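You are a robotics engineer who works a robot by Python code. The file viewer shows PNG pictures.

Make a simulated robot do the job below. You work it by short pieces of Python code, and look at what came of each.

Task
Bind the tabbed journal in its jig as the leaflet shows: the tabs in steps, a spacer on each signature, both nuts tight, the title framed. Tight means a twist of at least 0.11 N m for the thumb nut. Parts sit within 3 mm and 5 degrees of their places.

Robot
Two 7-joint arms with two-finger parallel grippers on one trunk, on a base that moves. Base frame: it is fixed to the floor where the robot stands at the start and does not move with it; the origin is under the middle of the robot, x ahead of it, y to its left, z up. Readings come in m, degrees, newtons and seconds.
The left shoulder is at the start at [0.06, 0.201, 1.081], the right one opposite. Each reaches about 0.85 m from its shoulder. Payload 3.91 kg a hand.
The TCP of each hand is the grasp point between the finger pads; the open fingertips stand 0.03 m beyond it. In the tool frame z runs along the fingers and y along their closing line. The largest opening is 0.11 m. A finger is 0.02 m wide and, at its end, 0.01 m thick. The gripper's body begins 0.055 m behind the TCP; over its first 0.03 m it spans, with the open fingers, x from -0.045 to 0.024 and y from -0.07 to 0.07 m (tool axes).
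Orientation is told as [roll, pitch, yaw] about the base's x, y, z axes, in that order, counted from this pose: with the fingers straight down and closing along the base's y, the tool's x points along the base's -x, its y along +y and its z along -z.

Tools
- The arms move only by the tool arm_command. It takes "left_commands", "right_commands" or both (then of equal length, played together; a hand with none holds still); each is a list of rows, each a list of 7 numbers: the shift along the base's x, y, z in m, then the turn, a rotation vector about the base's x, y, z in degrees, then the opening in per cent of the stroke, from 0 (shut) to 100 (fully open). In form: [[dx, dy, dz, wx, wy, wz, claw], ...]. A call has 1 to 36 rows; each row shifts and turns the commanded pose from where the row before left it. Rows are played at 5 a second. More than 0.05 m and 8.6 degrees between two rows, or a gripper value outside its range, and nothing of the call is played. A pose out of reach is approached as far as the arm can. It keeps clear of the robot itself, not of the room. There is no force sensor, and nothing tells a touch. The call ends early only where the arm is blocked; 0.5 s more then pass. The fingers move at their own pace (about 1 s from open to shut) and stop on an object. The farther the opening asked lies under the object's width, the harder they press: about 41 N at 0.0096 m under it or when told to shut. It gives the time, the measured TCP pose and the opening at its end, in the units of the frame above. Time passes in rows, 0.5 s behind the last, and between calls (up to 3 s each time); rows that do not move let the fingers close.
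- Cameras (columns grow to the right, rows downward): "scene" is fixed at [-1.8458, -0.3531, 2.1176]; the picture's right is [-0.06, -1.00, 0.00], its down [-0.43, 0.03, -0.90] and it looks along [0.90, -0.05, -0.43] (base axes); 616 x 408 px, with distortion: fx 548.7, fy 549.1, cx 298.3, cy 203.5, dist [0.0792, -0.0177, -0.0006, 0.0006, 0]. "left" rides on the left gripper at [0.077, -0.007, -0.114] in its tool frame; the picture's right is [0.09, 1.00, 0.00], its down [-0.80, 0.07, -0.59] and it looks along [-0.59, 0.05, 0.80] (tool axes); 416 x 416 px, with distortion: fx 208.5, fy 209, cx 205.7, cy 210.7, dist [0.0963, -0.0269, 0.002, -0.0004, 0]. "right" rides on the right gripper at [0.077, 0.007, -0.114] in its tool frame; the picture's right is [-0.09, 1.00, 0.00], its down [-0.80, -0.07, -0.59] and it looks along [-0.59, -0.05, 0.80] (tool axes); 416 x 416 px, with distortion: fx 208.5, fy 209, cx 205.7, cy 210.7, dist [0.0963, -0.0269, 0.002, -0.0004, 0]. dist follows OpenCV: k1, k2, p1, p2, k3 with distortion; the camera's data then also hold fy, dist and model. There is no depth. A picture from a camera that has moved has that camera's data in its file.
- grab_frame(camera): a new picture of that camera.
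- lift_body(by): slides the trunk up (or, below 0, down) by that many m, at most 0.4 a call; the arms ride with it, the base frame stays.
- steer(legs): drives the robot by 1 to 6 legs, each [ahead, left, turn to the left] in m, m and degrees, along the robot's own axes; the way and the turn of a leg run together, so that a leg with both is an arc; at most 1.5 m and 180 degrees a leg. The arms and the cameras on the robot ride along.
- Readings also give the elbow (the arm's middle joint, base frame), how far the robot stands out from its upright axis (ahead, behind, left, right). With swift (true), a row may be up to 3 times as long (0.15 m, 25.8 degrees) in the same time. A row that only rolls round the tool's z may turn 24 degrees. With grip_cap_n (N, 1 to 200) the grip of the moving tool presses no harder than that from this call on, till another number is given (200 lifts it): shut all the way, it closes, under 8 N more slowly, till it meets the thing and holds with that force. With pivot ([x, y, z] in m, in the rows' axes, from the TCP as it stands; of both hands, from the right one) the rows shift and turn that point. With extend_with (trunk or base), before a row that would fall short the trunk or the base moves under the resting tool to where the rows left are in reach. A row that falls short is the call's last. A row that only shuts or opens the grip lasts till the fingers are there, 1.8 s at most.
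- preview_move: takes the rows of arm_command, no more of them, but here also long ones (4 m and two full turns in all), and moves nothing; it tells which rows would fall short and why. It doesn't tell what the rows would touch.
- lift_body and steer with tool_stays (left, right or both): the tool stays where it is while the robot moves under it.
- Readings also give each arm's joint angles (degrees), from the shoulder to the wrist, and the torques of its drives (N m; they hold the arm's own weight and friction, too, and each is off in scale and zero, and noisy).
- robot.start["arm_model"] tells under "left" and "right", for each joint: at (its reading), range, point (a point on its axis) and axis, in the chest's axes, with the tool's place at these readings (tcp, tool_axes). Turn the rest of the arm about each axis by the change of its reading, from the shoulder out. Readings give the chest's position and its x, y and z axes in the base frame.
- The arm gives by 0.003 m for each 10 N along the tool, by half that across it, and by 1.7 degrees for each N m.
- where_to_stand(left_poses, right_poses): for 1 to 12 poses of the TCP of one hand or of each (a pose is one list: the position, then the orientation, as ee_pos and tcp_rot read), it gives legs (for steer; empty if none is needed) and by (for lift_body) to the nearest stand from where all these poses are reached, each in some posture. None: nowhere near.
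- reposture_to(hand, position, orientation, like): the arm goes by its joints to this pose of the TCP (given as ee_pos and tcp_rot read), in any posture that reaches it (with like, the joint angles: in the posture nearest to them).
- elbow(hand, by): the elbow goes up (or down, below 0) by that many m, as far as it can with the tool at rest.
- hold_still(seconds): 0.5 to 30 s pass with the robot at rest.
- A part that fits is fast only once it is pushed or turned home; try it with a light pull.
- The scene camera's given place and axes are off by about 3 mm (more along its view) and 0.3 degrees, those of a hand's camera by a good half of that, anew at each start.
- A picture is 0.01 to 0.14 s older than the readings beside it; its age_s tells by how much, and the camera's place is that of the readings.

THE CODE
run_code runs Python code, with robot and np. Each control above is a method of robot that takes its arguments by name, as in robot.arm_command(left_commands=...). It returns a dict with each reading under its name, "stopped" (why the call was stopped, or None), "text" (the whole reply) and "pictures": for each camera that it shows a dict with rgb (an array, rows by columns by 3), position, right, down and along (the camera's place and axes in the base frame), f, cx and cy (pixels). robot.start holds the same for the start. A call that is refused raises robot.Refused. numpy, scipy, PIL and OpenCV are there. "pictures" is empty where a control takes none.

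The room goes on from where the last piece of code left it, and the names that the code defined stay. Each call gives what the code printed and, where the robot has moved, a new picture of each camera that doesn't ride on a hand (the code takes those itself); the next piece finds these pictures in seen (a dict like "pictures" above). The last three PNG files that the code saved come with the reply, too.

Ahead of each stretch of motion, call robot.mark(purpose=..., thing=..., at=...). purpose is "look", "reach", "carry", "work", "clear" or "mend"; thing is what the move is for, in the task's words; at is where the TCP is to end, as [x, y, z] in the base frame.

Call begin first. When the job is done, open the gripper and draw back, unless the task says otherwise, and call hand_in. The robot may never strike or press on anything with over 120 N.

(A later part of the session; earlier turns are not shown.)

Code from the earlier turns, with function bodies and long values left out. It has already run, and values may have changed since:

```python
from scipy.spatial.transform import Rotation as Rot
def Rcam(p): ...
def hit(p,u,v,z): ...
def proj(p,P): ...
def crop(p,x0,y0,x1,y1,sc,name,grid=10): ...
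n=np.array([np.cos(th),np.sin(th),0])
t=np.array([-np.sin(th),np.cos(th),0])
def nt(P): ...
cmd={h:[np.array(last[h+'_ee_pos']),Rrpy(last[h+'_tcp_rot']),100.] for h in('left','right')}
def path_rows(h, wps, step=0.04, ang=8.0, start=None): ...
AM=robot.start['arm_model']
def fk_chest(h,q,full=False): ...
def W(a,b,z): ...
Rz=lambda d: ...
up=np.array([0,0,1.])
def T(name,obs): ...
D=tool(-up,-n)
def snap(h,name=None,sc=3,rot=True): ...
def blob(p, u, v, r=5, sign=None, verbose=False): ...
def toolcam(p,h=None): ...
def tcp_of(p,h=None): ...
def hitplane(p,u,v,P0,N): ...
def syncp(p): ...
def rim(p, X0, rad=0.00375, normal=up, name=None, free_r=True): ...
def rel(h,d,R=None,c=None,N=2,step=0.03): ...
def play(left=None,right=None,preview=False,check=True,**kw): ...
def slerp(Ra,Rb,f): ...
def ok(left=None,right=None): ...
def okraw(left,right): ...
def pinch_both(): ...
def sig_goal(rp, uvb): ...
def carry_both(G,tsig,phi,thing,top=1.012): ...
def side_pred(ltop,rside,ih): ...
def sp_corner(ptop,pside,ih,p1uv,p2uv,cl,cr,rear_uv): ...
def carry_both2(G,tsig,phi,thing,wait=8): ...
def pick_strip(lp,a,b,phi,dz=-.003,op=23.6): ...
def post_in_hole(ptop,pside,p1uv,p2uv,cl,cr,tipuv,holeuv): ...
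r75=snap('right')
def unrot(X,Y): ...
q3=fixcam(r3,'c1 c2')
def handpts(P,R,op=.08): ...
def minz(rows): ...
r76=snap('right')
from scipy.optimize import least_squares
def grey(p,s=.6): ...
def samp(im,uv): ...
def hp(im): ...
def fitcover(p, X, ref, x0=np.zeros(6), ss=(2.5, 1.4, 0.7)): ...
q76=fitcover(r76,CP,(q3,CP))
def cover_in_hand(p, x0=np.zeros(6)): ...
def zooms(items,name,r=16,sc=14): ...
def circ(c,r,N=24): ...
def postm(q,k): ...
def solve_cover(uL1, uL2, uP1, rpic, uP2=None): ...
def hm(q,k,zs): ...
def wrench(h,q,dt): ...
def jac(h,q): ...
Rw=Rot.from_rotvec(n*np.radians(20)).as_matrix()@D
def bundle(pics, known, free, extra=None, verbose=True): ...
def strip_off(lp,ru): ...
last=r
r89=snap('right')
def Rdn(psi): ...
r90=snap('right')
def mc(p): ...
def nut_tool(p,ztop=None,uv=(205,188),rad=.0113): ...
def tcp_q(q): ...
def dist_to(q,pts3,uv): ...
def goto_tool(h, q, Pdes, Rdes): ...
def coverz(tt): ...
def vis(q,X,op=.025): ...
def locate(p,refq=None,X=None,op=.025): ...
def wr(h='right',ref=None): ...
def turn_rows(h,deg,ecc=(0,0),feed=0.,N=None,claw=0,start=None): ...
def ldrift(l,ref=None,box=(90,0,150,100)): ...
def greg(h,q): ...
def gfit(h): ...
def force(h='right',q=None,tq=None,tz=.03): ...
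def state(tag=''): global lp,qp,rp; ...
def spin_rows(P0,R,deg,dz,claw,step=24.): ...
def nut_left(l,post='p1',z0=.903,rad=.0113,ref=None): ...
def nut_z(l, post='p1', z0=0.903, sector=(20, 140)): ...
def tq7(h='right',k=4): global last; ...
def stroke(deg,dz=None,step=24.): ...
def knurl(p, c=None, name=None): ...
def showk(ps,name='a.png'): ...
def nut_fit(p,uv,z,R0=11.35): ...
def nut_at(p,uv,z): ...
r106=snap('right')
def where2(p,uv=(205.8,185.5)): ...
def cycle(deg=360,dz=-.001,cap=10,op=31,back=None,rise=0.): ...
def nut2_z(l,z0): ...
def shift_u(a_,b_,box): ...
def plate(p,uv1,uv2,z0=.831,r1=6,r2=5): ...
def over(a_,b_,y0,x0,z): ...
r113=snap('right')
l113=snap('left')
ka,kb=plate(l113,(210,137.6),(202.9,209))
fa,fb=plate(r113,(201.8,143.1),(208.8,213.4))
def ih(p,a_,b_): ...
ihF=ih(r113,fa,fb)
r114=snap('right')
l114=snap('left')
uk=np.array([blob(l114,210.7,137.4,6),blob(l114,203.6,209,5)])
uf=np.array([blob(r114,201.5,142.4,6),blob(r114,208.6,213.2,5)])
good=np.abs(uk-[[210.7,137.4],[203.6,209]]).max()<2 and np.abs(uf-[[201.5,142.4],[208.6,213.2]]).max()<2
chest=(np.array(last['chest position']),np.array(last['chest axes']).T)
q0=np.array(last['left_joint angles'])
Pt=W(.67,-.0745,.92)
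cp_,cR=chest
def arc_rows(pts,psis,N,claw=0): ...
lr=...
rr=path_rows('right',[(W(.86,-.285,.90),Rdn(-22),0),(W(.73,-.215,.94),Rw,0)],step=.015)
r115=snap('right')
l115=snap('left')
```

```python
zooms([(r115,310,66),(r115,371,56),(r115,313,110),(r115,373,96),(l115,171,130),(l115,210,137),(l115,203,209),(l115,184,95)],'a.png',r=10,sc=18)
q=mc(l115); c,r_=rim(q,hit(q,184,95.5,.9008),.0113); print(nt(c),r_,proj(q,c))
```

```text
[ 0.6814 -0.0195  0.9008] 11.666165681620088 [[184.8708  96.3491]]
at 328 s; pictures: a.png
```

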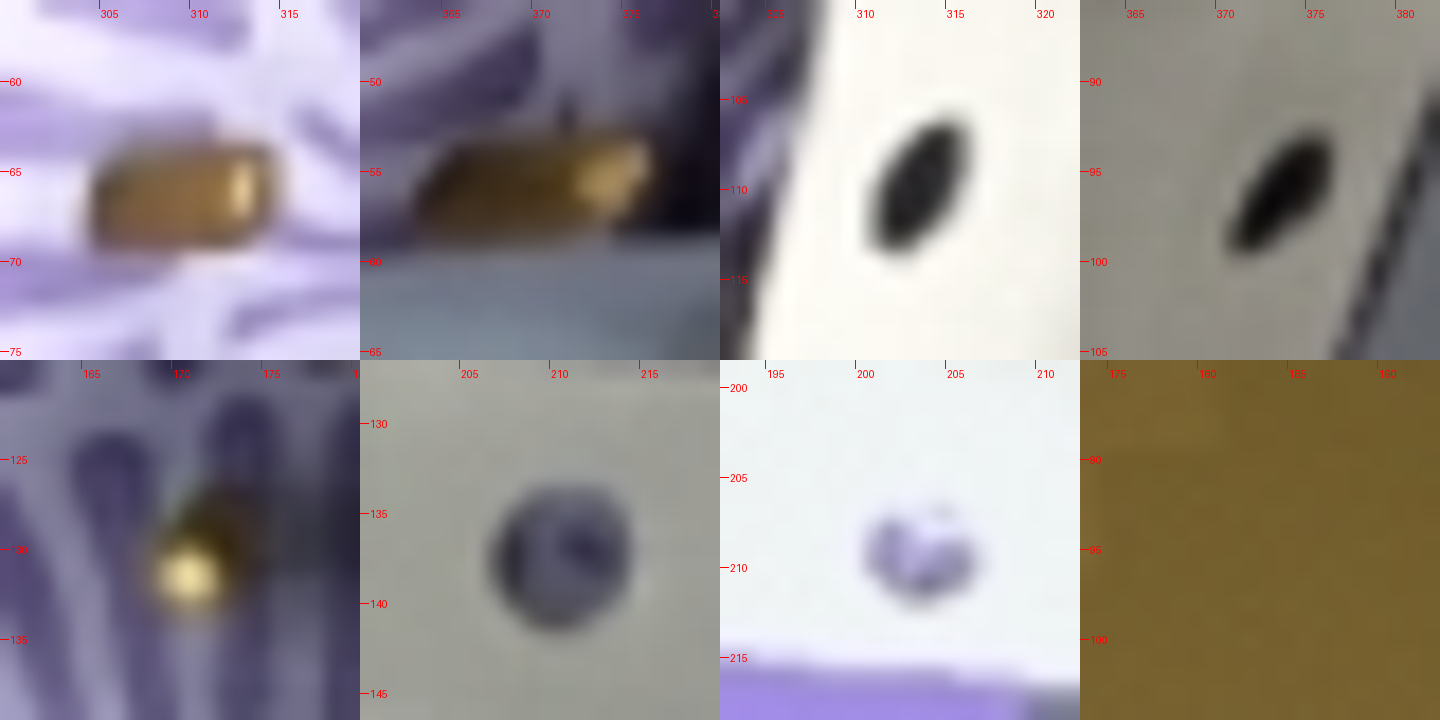

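```python
NN,TT=np.meshgrid(np.arange(.600,.712,.0007),np.arange(-.328,-.247,.0007),indexing='ij')
C0=NN.reshape(-1,1)*n+TT.reshape(-1,1)*t+.8405*up
PIN0=[W(.6696,-.2545,.8405),W(.6695,-.3143,.8405)]
for P_ in PIN0: C0=C0[np.linalg.norm((C0-P_)[:,:2],axis=1)>.009]
def c2w(X):
    X=np.atleast_2d(X); nn,tt,zz=X@n,X@t,X[:,2]; tt=tt+.2102; return np.outer(nn+.0004,n)+np.outer(tt,t)+np.outer(zz-.8405+coverz(tt),up)
def fitlace(p,mask,x0=np.zeros(6)):
    q0=mc(p); X=c2w(C0); uv=proj(q0,X); k=mask(*uv.T)&(uv[:,0]>4)&(uv[:,0]<411)&(uv[:,1]>4)&(uv[:,1]<222)
    return fitcover(q0,X[k],(q3,C0[k]),x0)
qL=fitlace(l115,lambda u,v:(u<182)&~((v>160)&(u>165-(v-160)*.45))&~(np.hypot(u-184,v-96)<28))
qR=fitlace(r115,lambda u,v:(v<54)|(u<300)|((u<336)&(v<80)))
for nm,obs in dict(pinL=[(qL,171.0,131.6),(qR,374.7,55.3)],hL=[(qL,210.7,137.4),(qR,373.6,96.3)],hR=[(qL,203.6,209),(qR,313.5,109.8)]).items(): globals()['X'+nm]=T(nm,obs)
print('pins model',nt(c2w(PIN0[0]+up*.008)[0]),nt(c2w(PIN0[1]+up*.008)[0]),proj(qR,c2w(np.array(PIN0)+up*.008)),proj(qL,c2w(PIN0[0]+up*.008)))
print('pinR',nt(hitplane(qR,313.7,65.9,c2w(PIN0[1])[0],t)),np.linalg.norm(XhL-XhR))
for q_ in(qL,qR): print(nt(tcp_q(q_)[1][:,2]),nt(tcp_of(mc(dict(q_,**{k:(l115 if q_ is qL else r115)[k] for k in('position','right','down','along')})))[1][:,2]))
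```

```text
fit [-3.86 -0.93  2.52 -9.01 16.44 -6.61] corr 0.934
fit [-1.94  0.18 -2.92 -2.09  5.37 -6.61] corr 0.818
pinL [ 0.6698 -0.0441  0.8903] [array([-0.1 , -0.02]), array([-0.05,  0.11])]
hL [ 0.698  -0.0425  0.9004] [array([-0.14, -0.04]), array([-0.05,  0.14])]
hR [ 0.6982 -0.1028  0.9   ] [array([-0.2 , -0.06]), array([-0.06,  0.25])]
pins model [ 0.67   -0.0443  0.8905] [ 0.6699 -0.1041  0.8921] [[374.6345  55.6968]
 [313.7222  66.6733]] [[171.0941 132.0478]]
pinR [ 0.6694 -0.1041  0.8919] 0.06029449422553007
[ 0.0116  0.0171 -0.9998] [-0.0014  0.0033 -1.    ]
[ 0.0038  0.3499 -0.9368] [ 0.0034  0.3478 -0.9376]
at 328 s; pictures: none, as the robot has not moved
```

```python
PINS=[XpinL.copy(),W(.6694,-.1041,.8919)]; HcK=[(X_-qL['position'])@Rcam(qL).T for X_ in(XhL,XhR)]
def align(h,q,H,above,tilt=1.0,targets=None):
    # command that brings holes H (world by q) over the pins
    T_=targets or PINS; a_=H[0]-H[1]; b_=T_[0]-T_[1]; b_=b_.copy(); b_[2]=a_[2]+(b_[2]-a_[2])*tilt
    ax=np.cross(a_,b_)/np.linalg.norm(a_)/np.linalg.norm(b_); dR=Rot.from_rotvec(ax).as_matrix(); P,R=tcp_q(q); m=(H[0]+H[1])/2; tm=(T_[0]+T_[1])/2+up*above
    Pn=tm+dR@(P-m); print('shift mm',(nt(Pn-P)*1000).round(1),'turn',np.degrees(nt(ax)).round(2)); return cmd[h][0]+Pn-P,dR@cmd[h][1]
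Pc,Rc_=align('left',qL,[XhL,XhR],.0032,.75)
play(left=path_rows('left',[(Pc+n*.005+up*.002,Rc_,0,2),(Pc,Rc_,0,2)]))
r116=snap('right'); l116=snap('left'); qL0,qR0=qL,qR
zooms([(r116,316,66),(r116,377,56),(l116,210,137),(l116,203,209)],'a.png',r=10,sc=22)
crop(r116,260,0,416,140,6,'b.png',grid=10)
```

```text
shift mm [-28.5  -0.6  -5.9] turn [-1.47 -0.   -0.59]
t 329.6 stopped None
left [ 0.612  -0.2861  0.9224] [0.1, -0.9, -109.0] open 0.0333 err mm [ 0.   0.4 -2.7] deg [ -9.21 -18.24 -17.72] 
   q [-12.5, 54.1, 25.0, 90.5, 135.3, -58.1, 150.4] tq [-4.51, -16.54, 4.67, -3.99, 0.09, -0.11, 0.02]
right [ 0.6225 -0.4367  0.9407] [20.2, -0.1, -18.7] open 0.0333 err mm [-0.   1.   0.7] deg [ 19.96  -3.44 -18.41] 
   q [18.1, 42.6, 24.7, 89.6, -20.8, 52.4, 13.6] tq [-5.35, -14.85, 4.25, -3.96, 0.36, -0.06, 0.09]
at 330 s; pictures: scene, a.png, b.png
```

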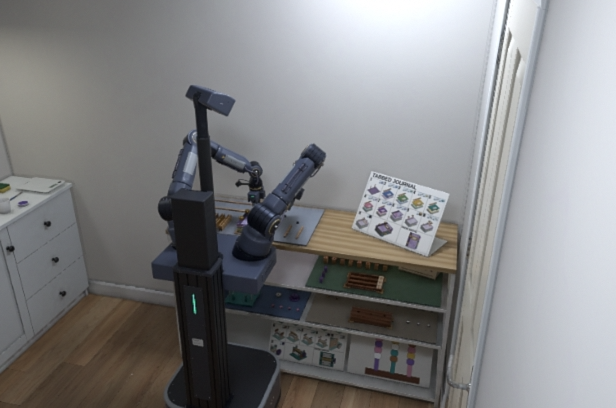

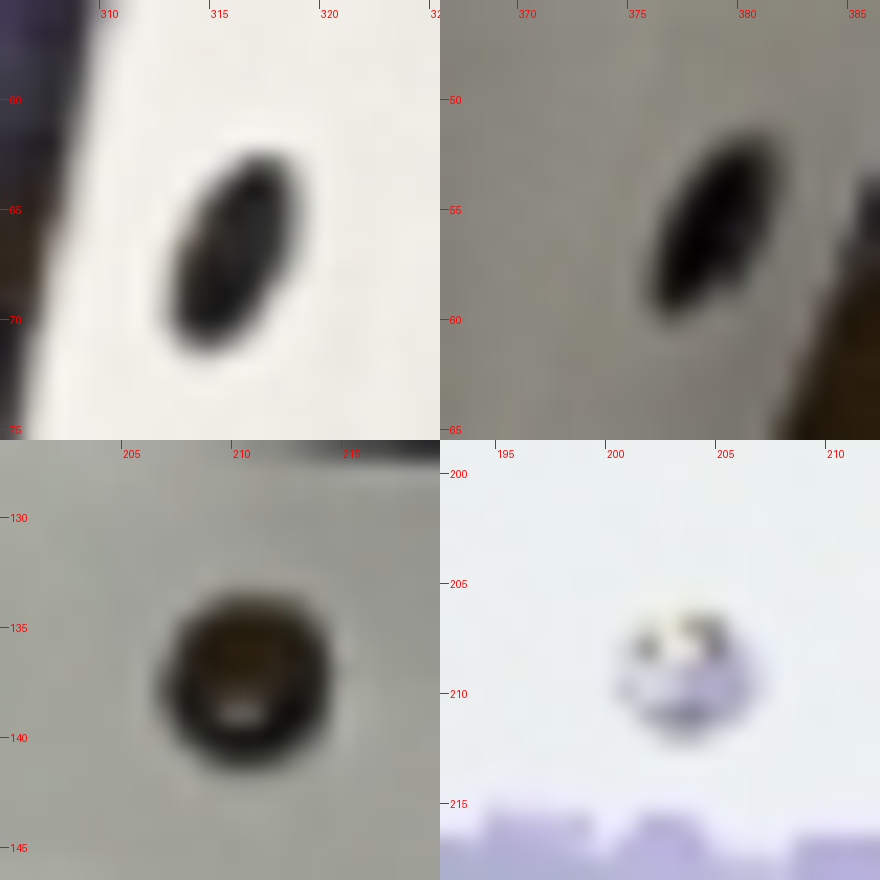

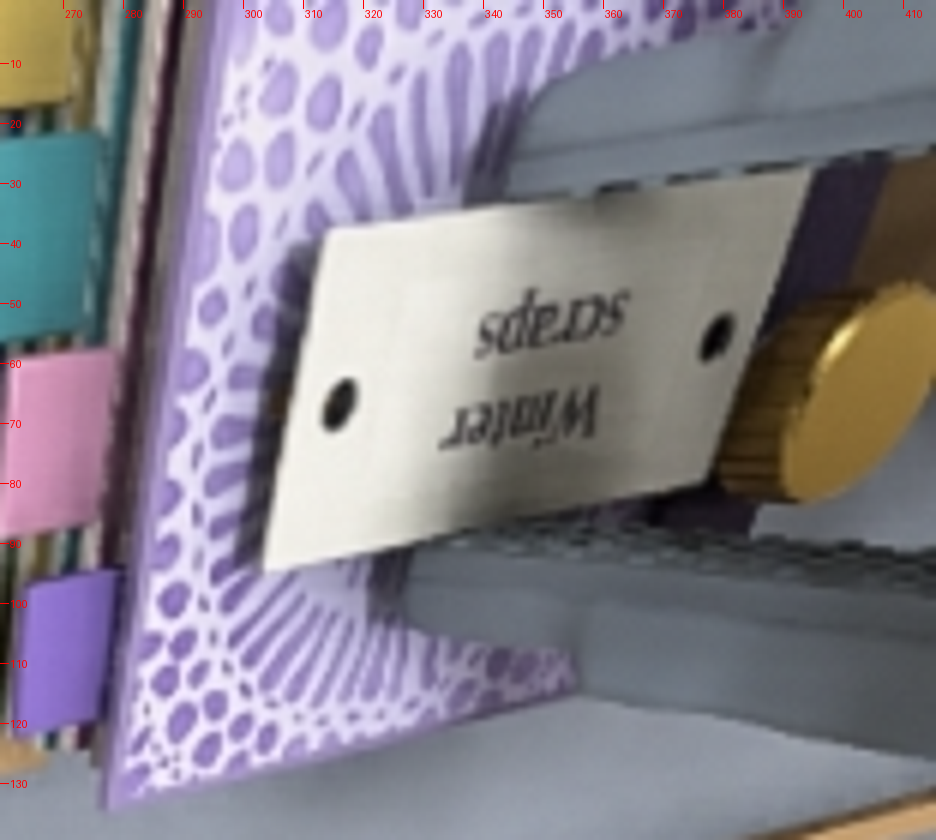

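```python
play(left=rel('left',W(-.0002,0,-.0098),N=5)); force('left')
r117=snap('right'); l117=snap('left')
zooms([(r117,309,66),(r117,368,56),(l117,210,139),(l117,203,211)],'a.png',r=12,sc=18)
crop(r117,260,0,416,140,6,'b.png',grid=10)
for nm,uv,P_ in(('R',blob(r117,306,67.5,5),PINS[1]),): print(nm,uv,nt(hitplane(qR0,*uv,P_,t)))
```

```text
t 330.9 stopped None
left [ 0.6094 -0.2861  0.9132] [0.1, -1.0, -109.0] open 0.0333 err mm [-2.4  0.3 -2.1] deg [ -9.31 -18.23 -17.7 ] 
   q [-12.6, 55.0, 24.4, 90.9, 134.7, -56.9, 151.0] tq [-4.68, -15.95, 4.26, -3.94, -0.01, -0.04, 0.07]
right [ 0.6225 -0.4368  0.9407] [20.2, -0.1, -18.7] open 0.0333 err mm [-0.   0.9  0.7] deg [ 19.96  -3.44 -18.41] 
   q [18.1, 42.5, 24.7, 89.6, -20.8, 52.4, 13.6] tq [-5.28, -14.87, 4.24, -3.99, 0.36, -0.05, 0.1]
F [ 0.6 -0.2  0.6] M [ 0.01  0.09 -0.  ] dt [ 0.05  0.14 -0.07  0.39  0.01 -0.05  0.01]
R (np.float64(307.8860373294138), np.float64(66.04686873829674)) [ 0.6696 -0.1041  0.8859]
at 331 s; pictures: scene, a.png, b.png
```

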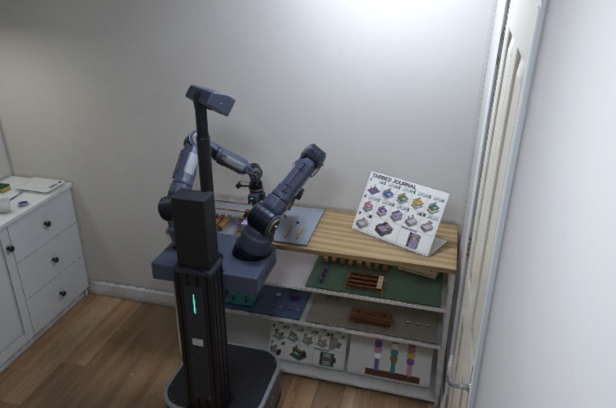

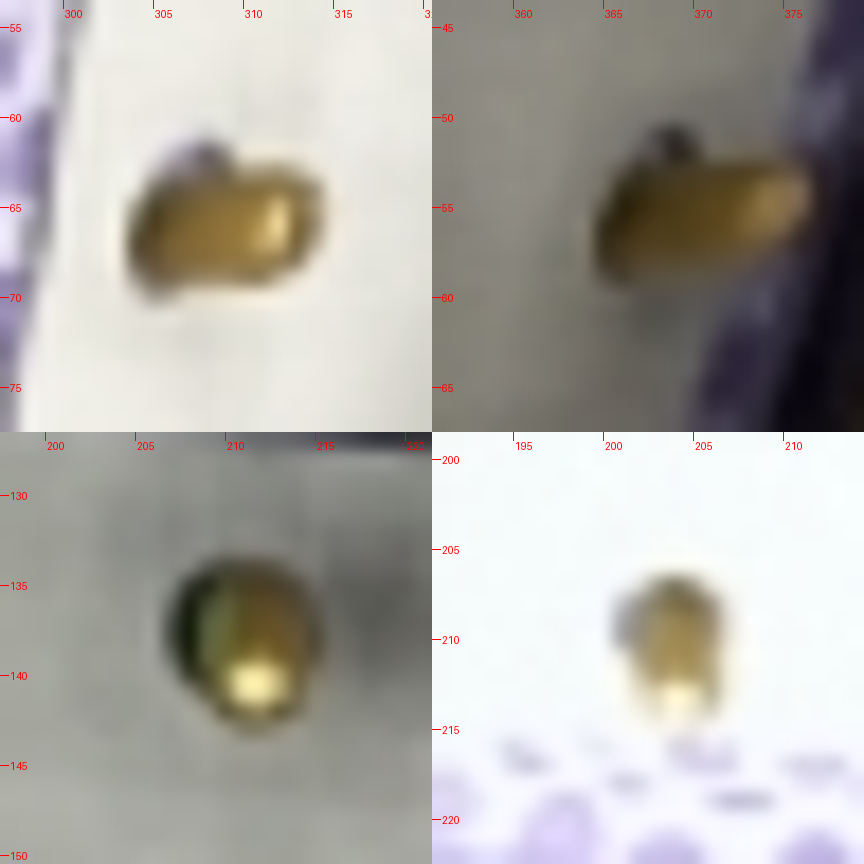

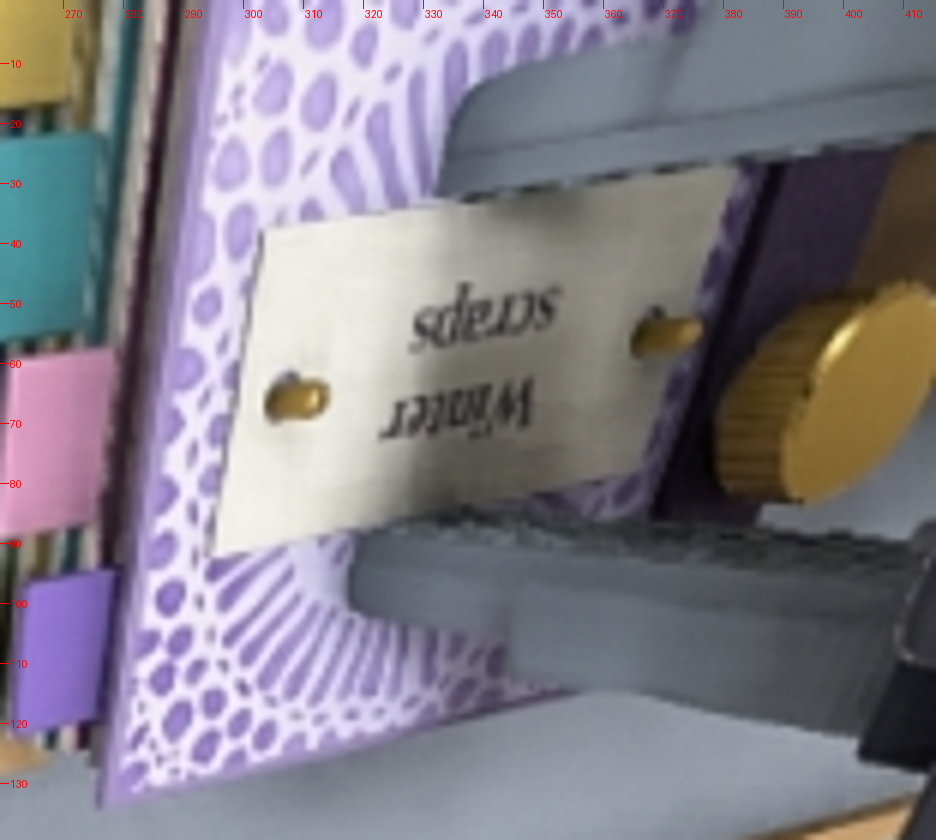

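```python
P,R,_=cmd['left']; Rlw2=Rz(12)@Rot.from_rotvec(n*np.radians(-30)).as_matrix()@Rdn(270); lw2=W(.635,.085,.965)
lr=[(P+up*.0005,R,40)]*3+path_rows('left',[(P+up*.032,R,45,2),(W(.655,.0,.965),slerp(R,Rlw2,.4),60),(lw2,Rlw2,60)],step=.04)
syncp(r117); Rf=Rot.from_rotvec(n*np.radians(-1.2)).as_matrix()@Rdn(90)
hv=(PINS[0]+PINS[1])/2+up*.0065-Rf@((ihF[0]+ihF[1])/2)+W(0,-.0012,0)
rr=[tuple(cmd['right'])]*5+path_rows('right',[(W(.70,-.14,.945),Rdn(58),0),(hv+W(.002,-.012,.006),Rf,0),(hv,Rf,0,2)],step=.03)
print(len(lr),len(rr),nt(hv))
robot.mark(purpose='carry',thing='frame',at=(hv-up*.012).round(3).tolist())
play(left=lr,right=rr)
r118=snap('right'); l118=snap('left')
crop(r118,100,60,320,245,5,'a.png',grid=20); crop(l118,100,60,320,245,5,'b.png',grid=20)
```

```text
10 20 [ 0.6696 -0.0743  0.9248]
t 336.5 stopped None
left [ 0.6268 -0.1222  0.963 ] [0.1, -29.7, -96.7] open 0.0665 err mm [-1.9  0.9 -2. ] deg [ -6.04 -25.89  -6.08] 
   q [43.4, 35.3, 53.0, 116.0, 148.6, -38.2, 127.8] tq [-3.21, -12.36, 4.9, -3.3, 0.26, 0.35, 0.05]
right [ 0.6085 -0.2844  0.9243] [-0.3, 1.4, 71.5] open 0.0333 err mm [-1.9  0.7 -0.5] deg [  9.06  17.07 -18.65] 
   q [-4.2, 51.9, 31.0, 95.3, -51.3, 61.3, -28.4] tq [-4.89, -14.81, 4.51, -3.73, 0.1, 0.17, 0.04]
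at 337 s; pictures: scene, a.png, b.png
```

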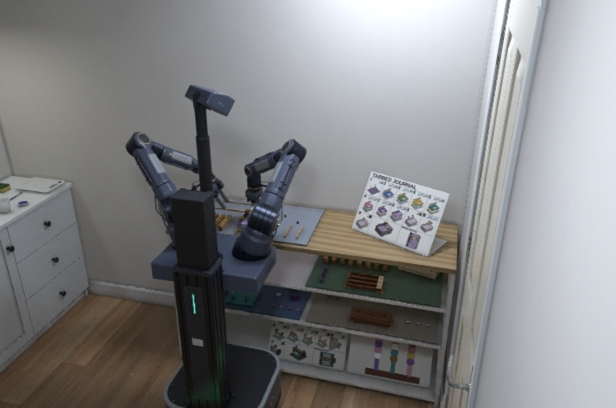

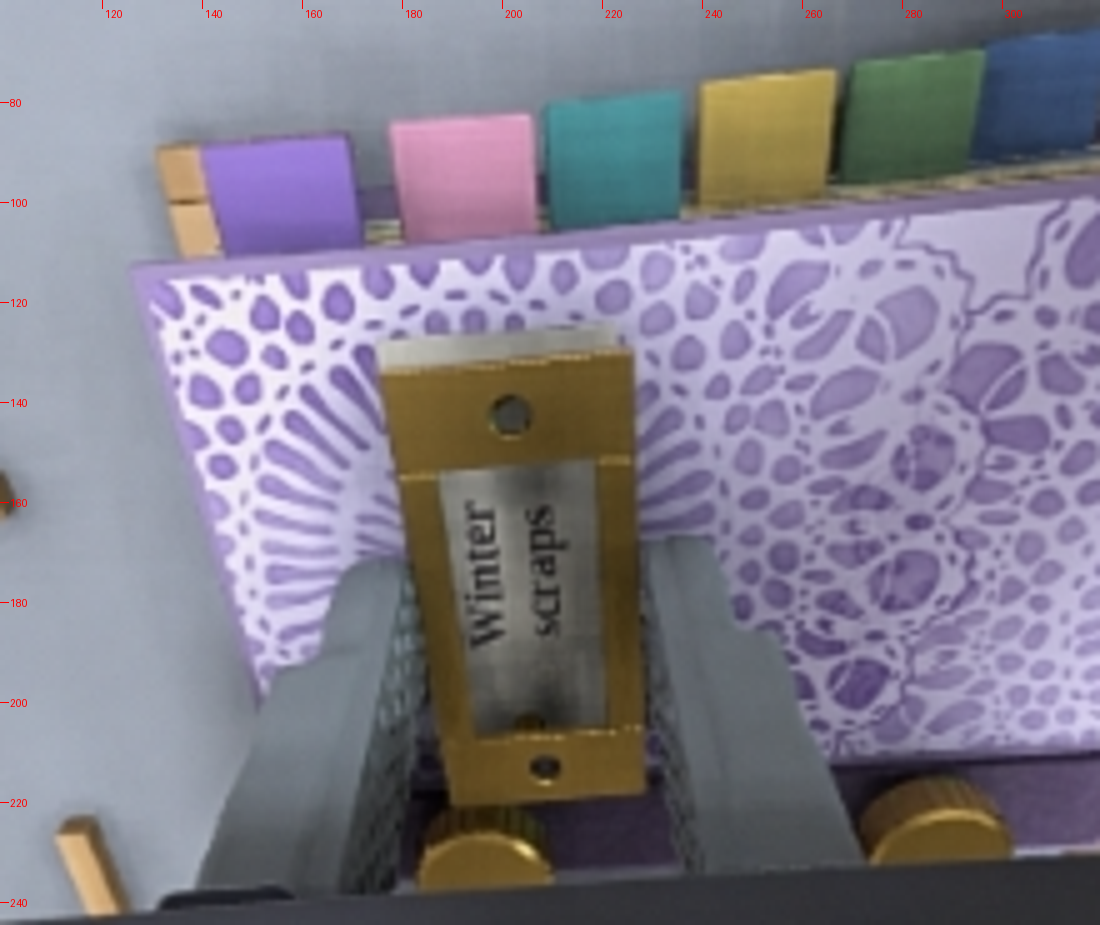

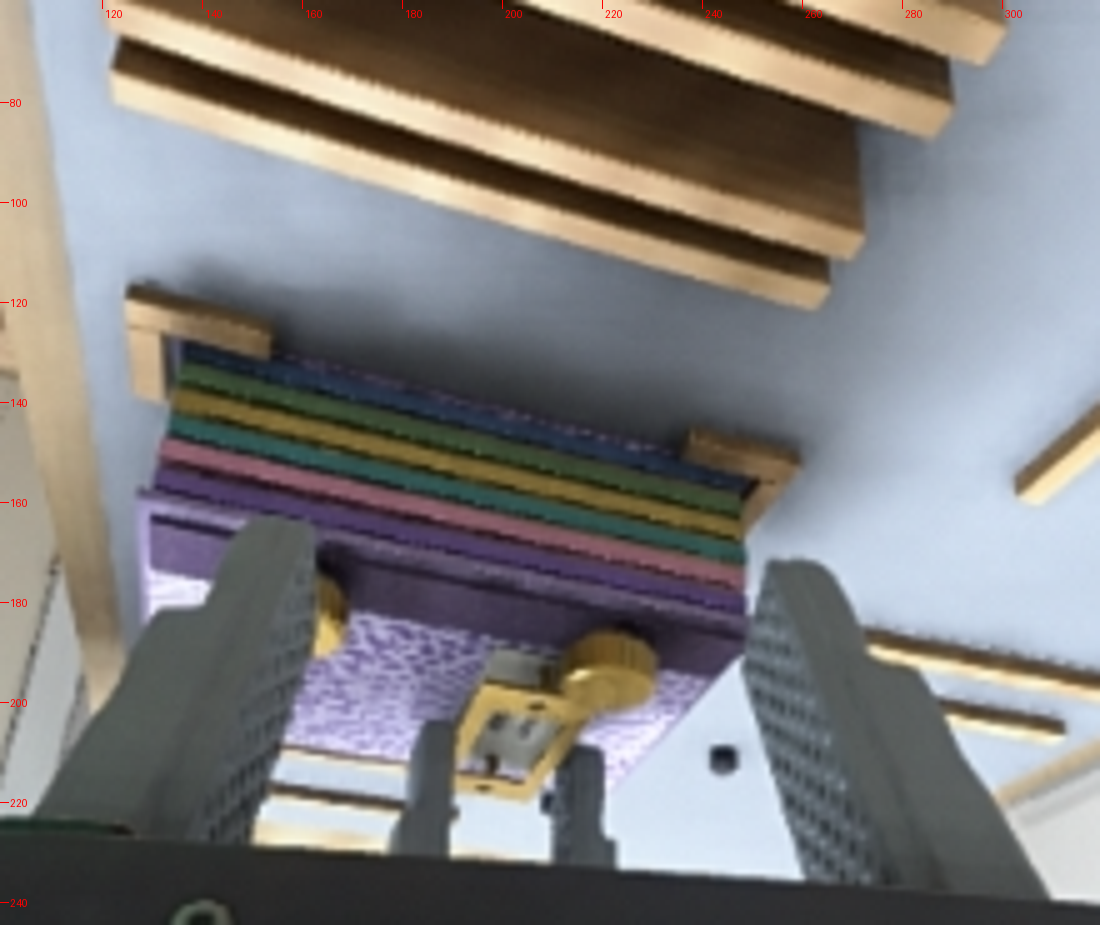

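```python
fmask=lambda u,v:((u<172)|(u>231)|(v<122))&~((v>162)&(u>160-(v-165)*.45)&(u<247+(v-165)*.5))
def frame_state(p):
    q=fitlace(p,fmask); tc=toolcam(p); Hc_=[(h_-tc['position'])@Rcam(tc).T for h_ in ihF]
    H=[q['position']+h_@Rcam(q) for h_ in Hc_[::-1]]
    print('holes now',blob(p,201.5,142.4,6),'L',nt(H[0]),'R',nt(H[1]),'pin-hole mm',(nt(PINS[0]-H[0])*1000).round(1),(nt(PINS[1]-H[1])*1000).round(1),'pins px',proj(q,PINS).round(1)); return q,H
q118,H=frame_state(r118)
zooms([(r118,201,140,proj(q118,circ(PINS[1],.0012,8))),(r118,207,208,proj(q118,circ(PINS[0],.0012,8)))],'a.png',r=14,sc=20)
```

```text
fit [ 1.64 -0.72 -2.39 -5.29  1.73 -6.71] corr 0.928
holes now (np.float64(201.6406532570038), np.float64(142.6589027195426)) L [ 0.6671 -0.0434  0.8961] R [ 0.6677 -0.1034  0.8972] pin-hole mm [ 2.7 -0.7 -5.8] [ 1.7 -0.7 -5.3] pins px [[205.3 208.9]
 [199.  139.1]]
at 337 s; pictures: a.png
```

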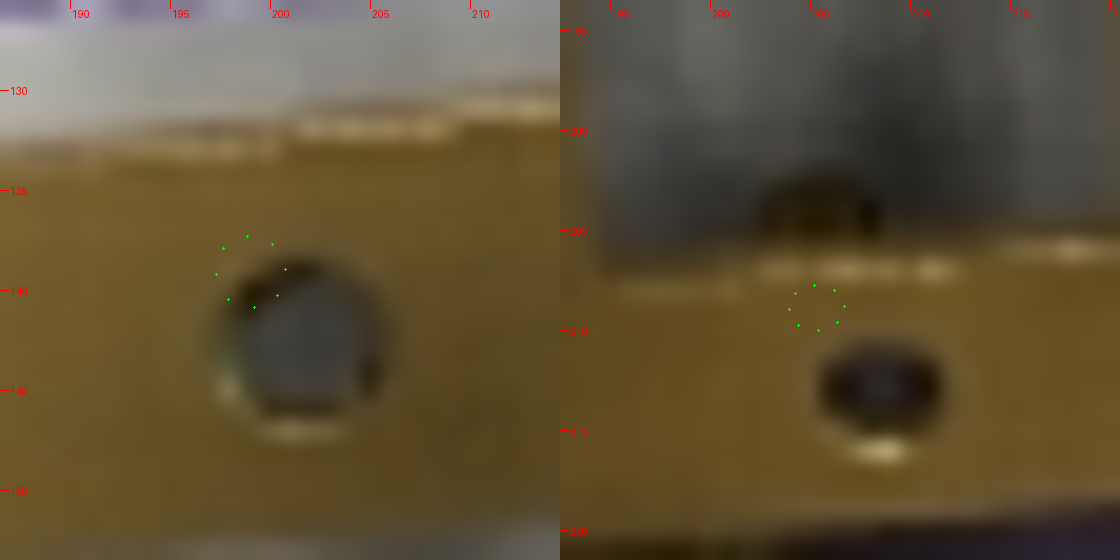

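```python
Pc,Rc_=align('right',q118,H,.0035,0.3)
play(right=path_rows('right',[(Pc,Rc_,0,2)]))
r119=snap('right'); q119,H=frame_state(r119)
zooms([(r119,201,140,proj(q119,circ(PINS[1],.0012,8))),(r119,207,210,proj(q119,circ(PINS[0],.0012,8)))],'a.png',r=14,sc=20)
```

```text
shift mm [ 2.2 -0.6 -2.1] turn [-0.14 -0.02 -0.93]
t 337.3 stopped None
left [ 0.6269 -0.1222  0.9631] [0.1, -29.7, -96.7] open 0.0665 err mm [-1.8  0.9 -1.9] deg [ -6.04 -25.89  -6.08] 
   q [43.4, 35.3, 53.0, 116.0, 148.6, -38.2, 127.8] tq [-3.22, -12.53, 5.18, -3.34, 0.26, 0.35, 0.08]
right [ 0.6114 -0.2848  0.9234] [-0.2, 1.5, 70.7] open 0.0333 err mm [-0.9  1.6  0.7] deg [  9.37  16.99 -18.57] 
   q [-4.1, 52.3, 30.7, 94.7, -51.2, 61.3, -28.1] tq [-5.23, -14.18, 4.26, -3.7, -0.05, -0.01, 0.1]
fit [-0.23 -0.72 -2.11 -6.02  2.47 -5.99] corr 0.926
holes now (np.float64(201.6857580611709), np.float64(142.98018075723462)) L [ 0.6703 -0.0448  0.8942] R [ 0.6699 -0.1048  0.8953] pin-hole mm [-0.5  0.8 -3.9] [-0.5  0.7 -3.4] pins px [[209.1 211.2]
 [202.5 141.8]]
at 337 s; pictures: scene, a.png
```

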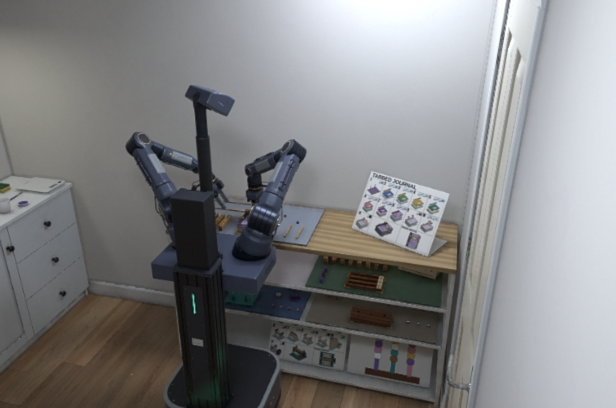

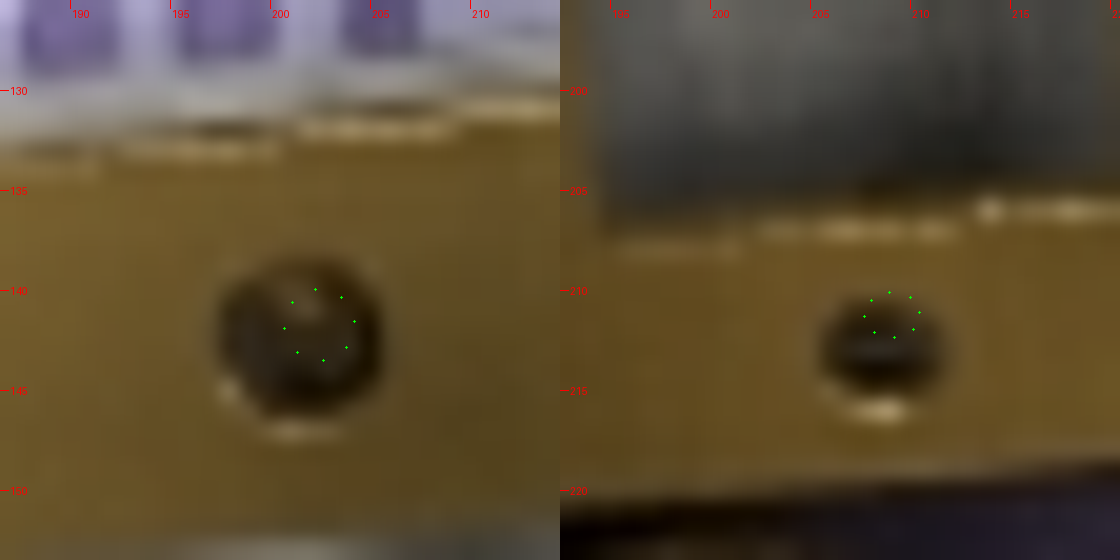

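```python
P=cmd['right'][0]+W(-.0003,.00045,0)
play(right=path_rows('right',[(P-up*.001,None,0,1),(P-up*.009,None,0,4)])); force()
r120=snap('right'); q120,H=frame_state(r120)
zooms([(r120,201,143,proj(q120,circ(PINS[1],.0012,8))),(r120,208,214,proj(q120,circ(PINS[0],.0012,8)))],'a.png',r=14,sc=20)
crop(r120,150,110,260,240,7,'b.png',grid=10)
```

```text
t 338.6 stopped None
left [ 0.6268 -0.1222  0.9632] [0.1, -29.7, -96.7] open 0.0665 err mm [-1.9  0.9 -1.8] deg [ -6.04 -25.89  -6.08] 
   q [43.4, 35.3, 53.0, 116.0, 148.6, -38.1, 127.8] tq [-3.28, -12.22, 4.98, -3.43, 0.21, 0.38, 0.08]
right [ 0.6114 -0.2841  0.9156] [-0.2, 1.5, 70.7] open 0.0333 err mm [-0.8  1.8  1.9] deg [  9.37  16.99 -18.57] 
   q [-4.3, 53.2, 30.1, 94.7, -51.8, 60.4, -27.7] tq [-5.58, -13.25, 4.11, -3.46, 0.14, -0.01, 0.06]
F [-0.6 -1.   1.5] M [ 0.1  -0.25 -0.01] dt [-0.25  1.23 -0.18 -0.12  0.15 -0.05 -0.04]
fit [-0.1  -0.44 -1.54 -1.38  1.49 -5.07] corr 0.924
holes now (np.float64(201.78667522199135), np.float64(142.8901020442906)) L [ 0.6706 -0.0439  0.8862] R [ 0.6702 -0.1039  0.8876] pin-hole mm [-0.7 -0.2  4.1] [-0.8 -0.2  4.3] pins px [[209.4 215.9]
 [202.5 144. ]]
at 339 s; pictures: scene, a.png, b.png
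```

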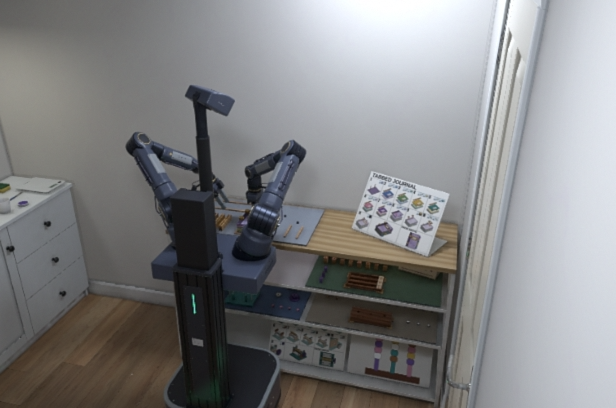

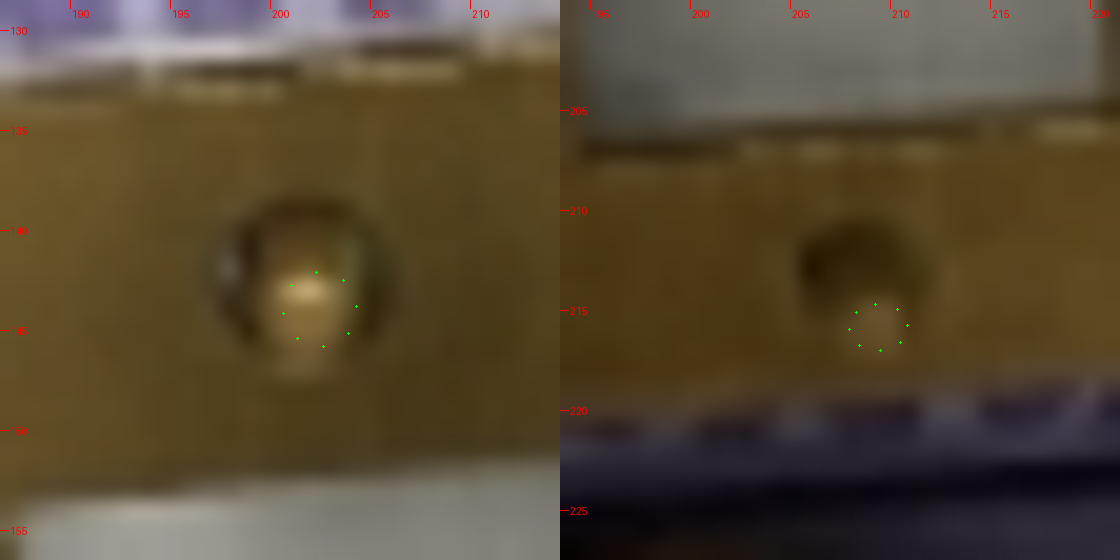

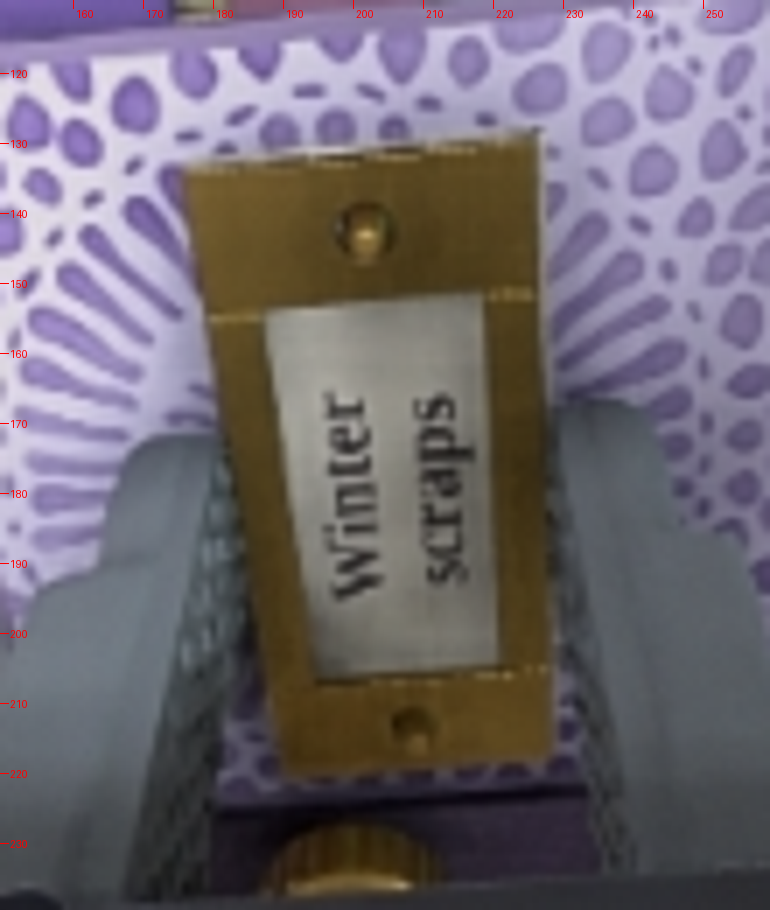

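```python
zooms([(r89,165,148),(r106,375,189),(r89,50,101),(r76,229,221),(r90,209,228),(r75,196,36)],'a.png',r=13,sc=18)
```

```text
at 339 s; pictures: a.png
```

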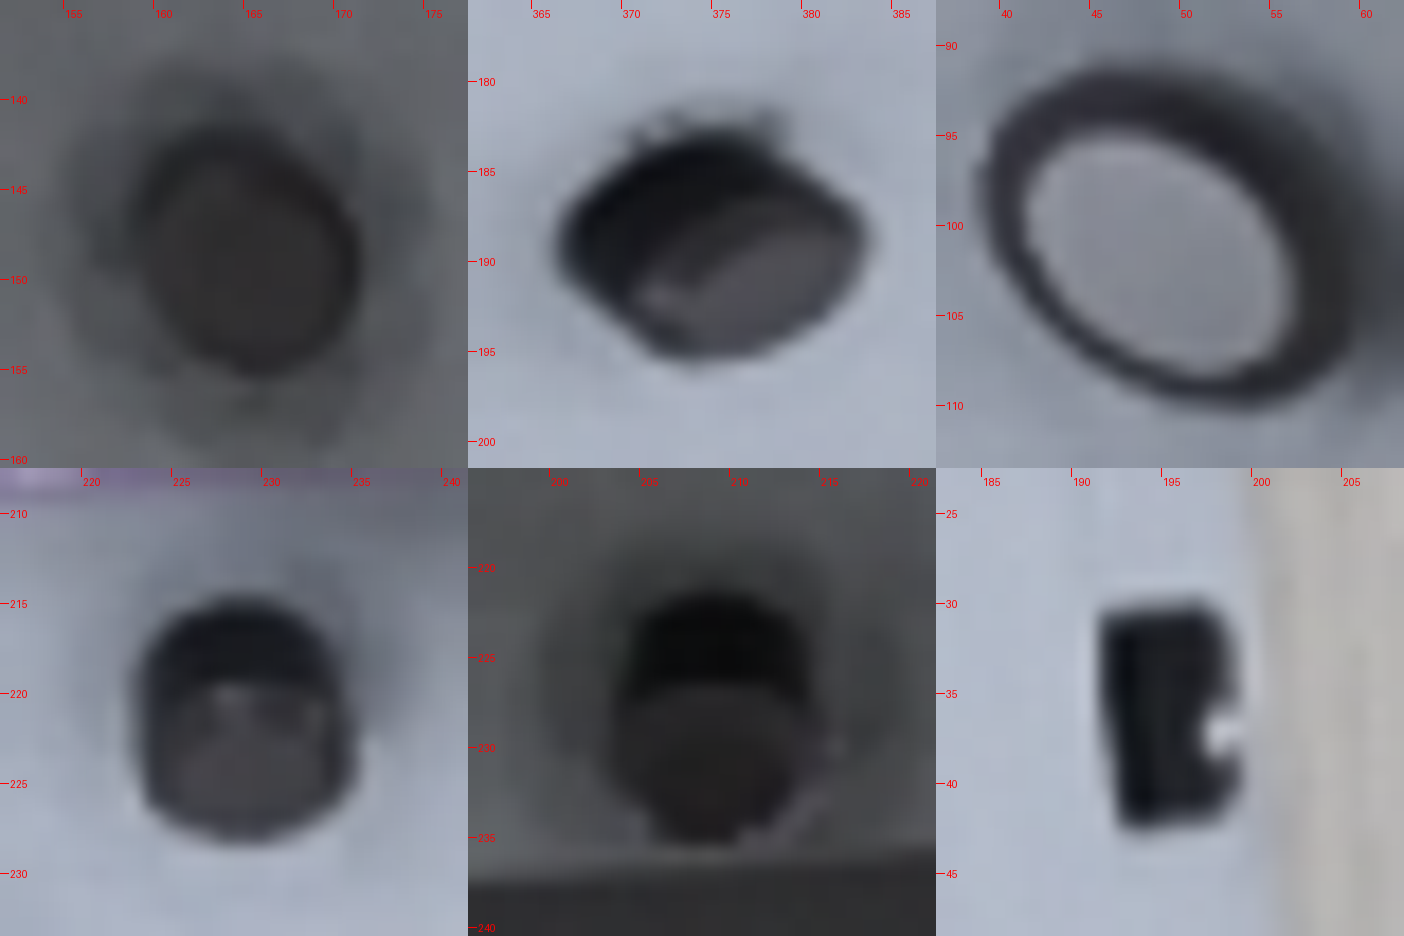

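```python
from scipy.spatial import ConvexHull
from scipy.optimize import minimize
def cap_outline(q,base,sh,axis=up,N=60):
    r,h1,r2,h2=sh; e1=np.cross(axis,t);e1/=np.linalg.norm(e1);e2=np.cross(axis,e1); a=np.linspace(0,2*np.pi,48,endpoint=False); dirs=np.outer(np.cos(a),e1)+np.outer(np.sin(a),e2)
    uv=proj(q,np.vstack([base+dirs*r,base+axis*h1+dirs*r,base+axis*h2+dirs*r2])); H_=uv[ConvexHull(uv).vertices]; H_=np.vstack([H_,H_[:1]])
    s_=np.r_[0,np.cumsum(np.linalg.norm(np.diff(H_,axis=0),axis=1))]; ss=np.linspace(0,s_[-1],N,endpoint=False); P_=np.c_[np.interp(ss,s_,H_[:,0]),np.interp(ss,s_,H_[:,1])]
    tg=np.roll(P_,-1,0)-np.roll(P_,1,0); nr=np.c_[tg[:,1],-tg[:,0]]; nr/=np.linalg.norm(nr,axis=1)[:,None]
    if ((P_-P_.mean(0))*nr).sum()<0: nr=-nr
    return P_,nr
def cap_score(q,base,sh,axis=up,sel=None):
    P_,nr=cap_outline(q,base,sh,axis); im=q.setdefault('_g',np.log(q['rgb'].astype('f4').mean(2)+25)); d=samp(im,P_+nr*.7)-samp(im,P_-nr*.7)
    if sel is not None: d=d[sel(P_,nr)]
    return (np.sign(d)*np.sqrt(np.abs(d))).mean()
def nm(f,x0,st): x0=np.array(x0,float); return minimize(f,x0,method='Nelder-Mead',options=dict(xatol=.01,fatol=1e-5,maxiter=4000,initial_simplex=x0+np.vstack([np.zeros(len(x0)),np.diag(st)]))).x
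views_=[(dict(q76),(228.8,221.3)),(mc(r89),(49.5,100.7)),(mc(r106),(375,189)),(mc(r89),(165.3,148.3))]
B0=[hit(q_,*uv,.8338)-up*.0043 for q_,uv in views_]
def f(x): return -sum(cap_score(q_,b_+W(*x[4+2*i:6+2*i],0)*.001,x[:4]*.001) for i,((q_,_),b_) in enumerate(zip(views_,B0)))
x=nm(f,[6,6.5,4.5,8.7]+[0]*8,[.3,.6,.4,.6]+[.4]*8); x=nm(f,x,[.2]*12); print(x.round(2)); CAP=x[:4]*.001
BB=[b_+W(*x[4+2*i:6+2*i],0)*.001 for i,b_ in enumerate(B0)]; print([nt(b_) for b_ in BB])
zooms([(q_,*uv,cap_outline(q_,b_,CAP)[0]) for (q_,uv),b_ in zip(views_,BB)],'a.png',r=13,sc=18)
```

```text
[ 6.23  7.23  4.02  8.31  1.25  0.2   0.18  0.25  0.06 -1.31  0.43 -0.09]
[array([ 0.7406, -0.2668,  0.8295]), array([ 0.7396, -0.2674,  0.8295]), array([ 0.7962, -0.1859,  0.8295]), array([ 0.7941, -0.1848,  0.8295])]
at 339 s; pictures: a.png
```

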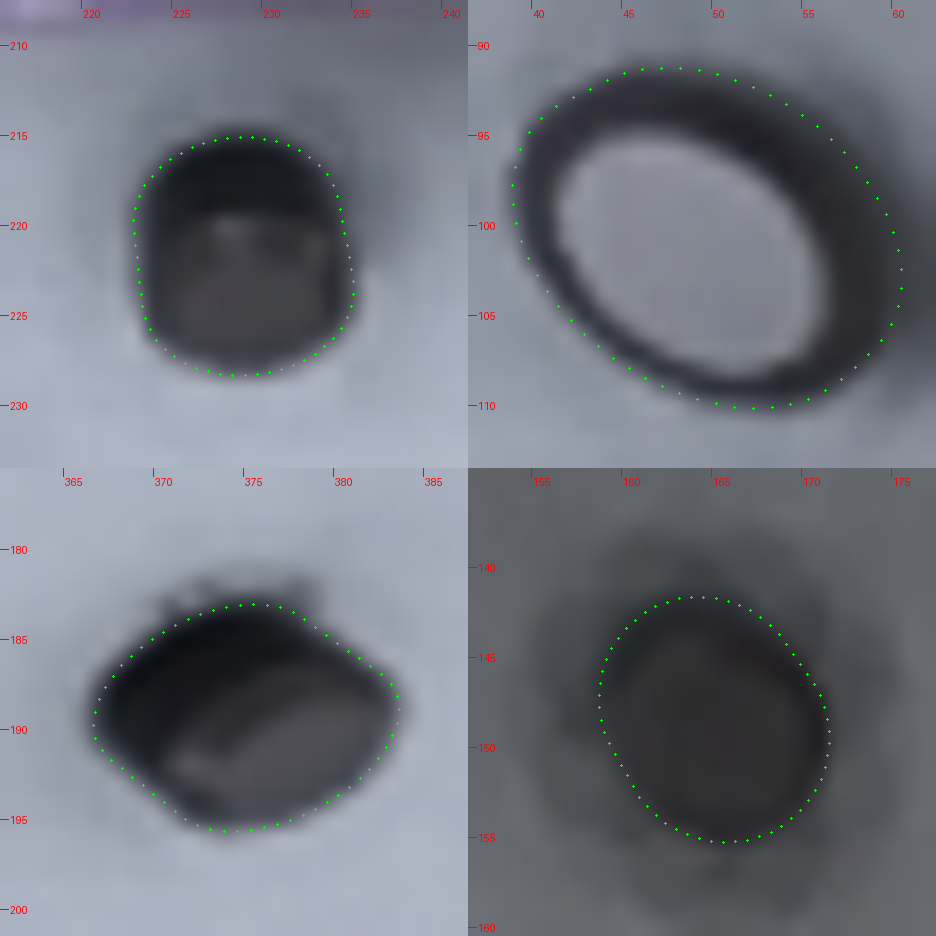

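```python
CAPS=[W(.7952,-.1853,.8295),W(.7400,-.267,.8295)]
P,R,_=cmd['right']; Rcap=Rdn(68); hv=CAPS[0]+up*(.032+.016)
robot.mark(purpose='reach',thing='cap',at=(hv-up*.016).round(3).tolist())
rr=[(P+up*.0005,R,39)]*3+path_rows('right',[(P+up*.018,R,39,2),(W(.75,-.14,.925),Rdn(76),24),(hv+up*.014-n*.006,Rcap,22),(hv,Rcap,22,2)],step=.04)
print(len(rr),minz(rr)); play(right=rr)
r121=snap('right'); l121=snap('left')
def cap_on_mat(p,guess,zmat=.8302):
    q=mc(p); g=guess*[1,1,0]+up*zmat
    x0=min(([i,j] for i in np.arange(-4,4.1,.7) for j in np.arange(-4,4.1,.7)),key=lambda x:-cap_score(q,g+W(*x,0)*.001,CAP))
    x=nm(lambda x:-cap_score(q,g+W(*x,0)*.001,CAP),x0,[.3,.3]); b=g+W(*x,0)*.001; P,R=tcp_of(p); bt=R.T@(b-P); print('cap base',nt(b),'tool mm',(bt*1000).round(2)); return q,b,bt,R
q_,b_,bt,R=cap_on_mat(r121,CAPS[0])
zooms([(r121,205,172,cap_outline(q_,b_,CAP)[0]),(l121,210,195)],'a.png',r=26,sc=13)
```

```text
12 0.848
t 341.8 stopped None
left [ 0.6271 -0.1226  0.9634] [0.1, -29.7, -96.7] open 0.0665 err mm [-1.6  0.5 -1.6] deg [ -6.04 -25.89  -6.08] 
   q [43.4, 35.3, 53.1, 116.0, 148.7, -38.2, 127.8] tq [-3.33, -12.19, 4.9, -3.38, 0.25, 0.28, 0.07]
right [ 0.6918 -0.4289  0.8786] [-0.3, 0.3, 49.4] open 0.0247 err mm [-2.   1.6  1.1] deg [ 14.98  12.77 -18.36] 
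   q [7.0, 61.0, 25.9, 72.0, -49.5, 63.2, -33.0] tq [-6.28, -17.76, 4.19, -3.47, -0.06, -0.03, 0.13]
cap base [ 0.7938 -0.1858  0.8302] tool mm [ 0.69  0.46 46.33]
at 342 s; pictures: scene, a.png
```

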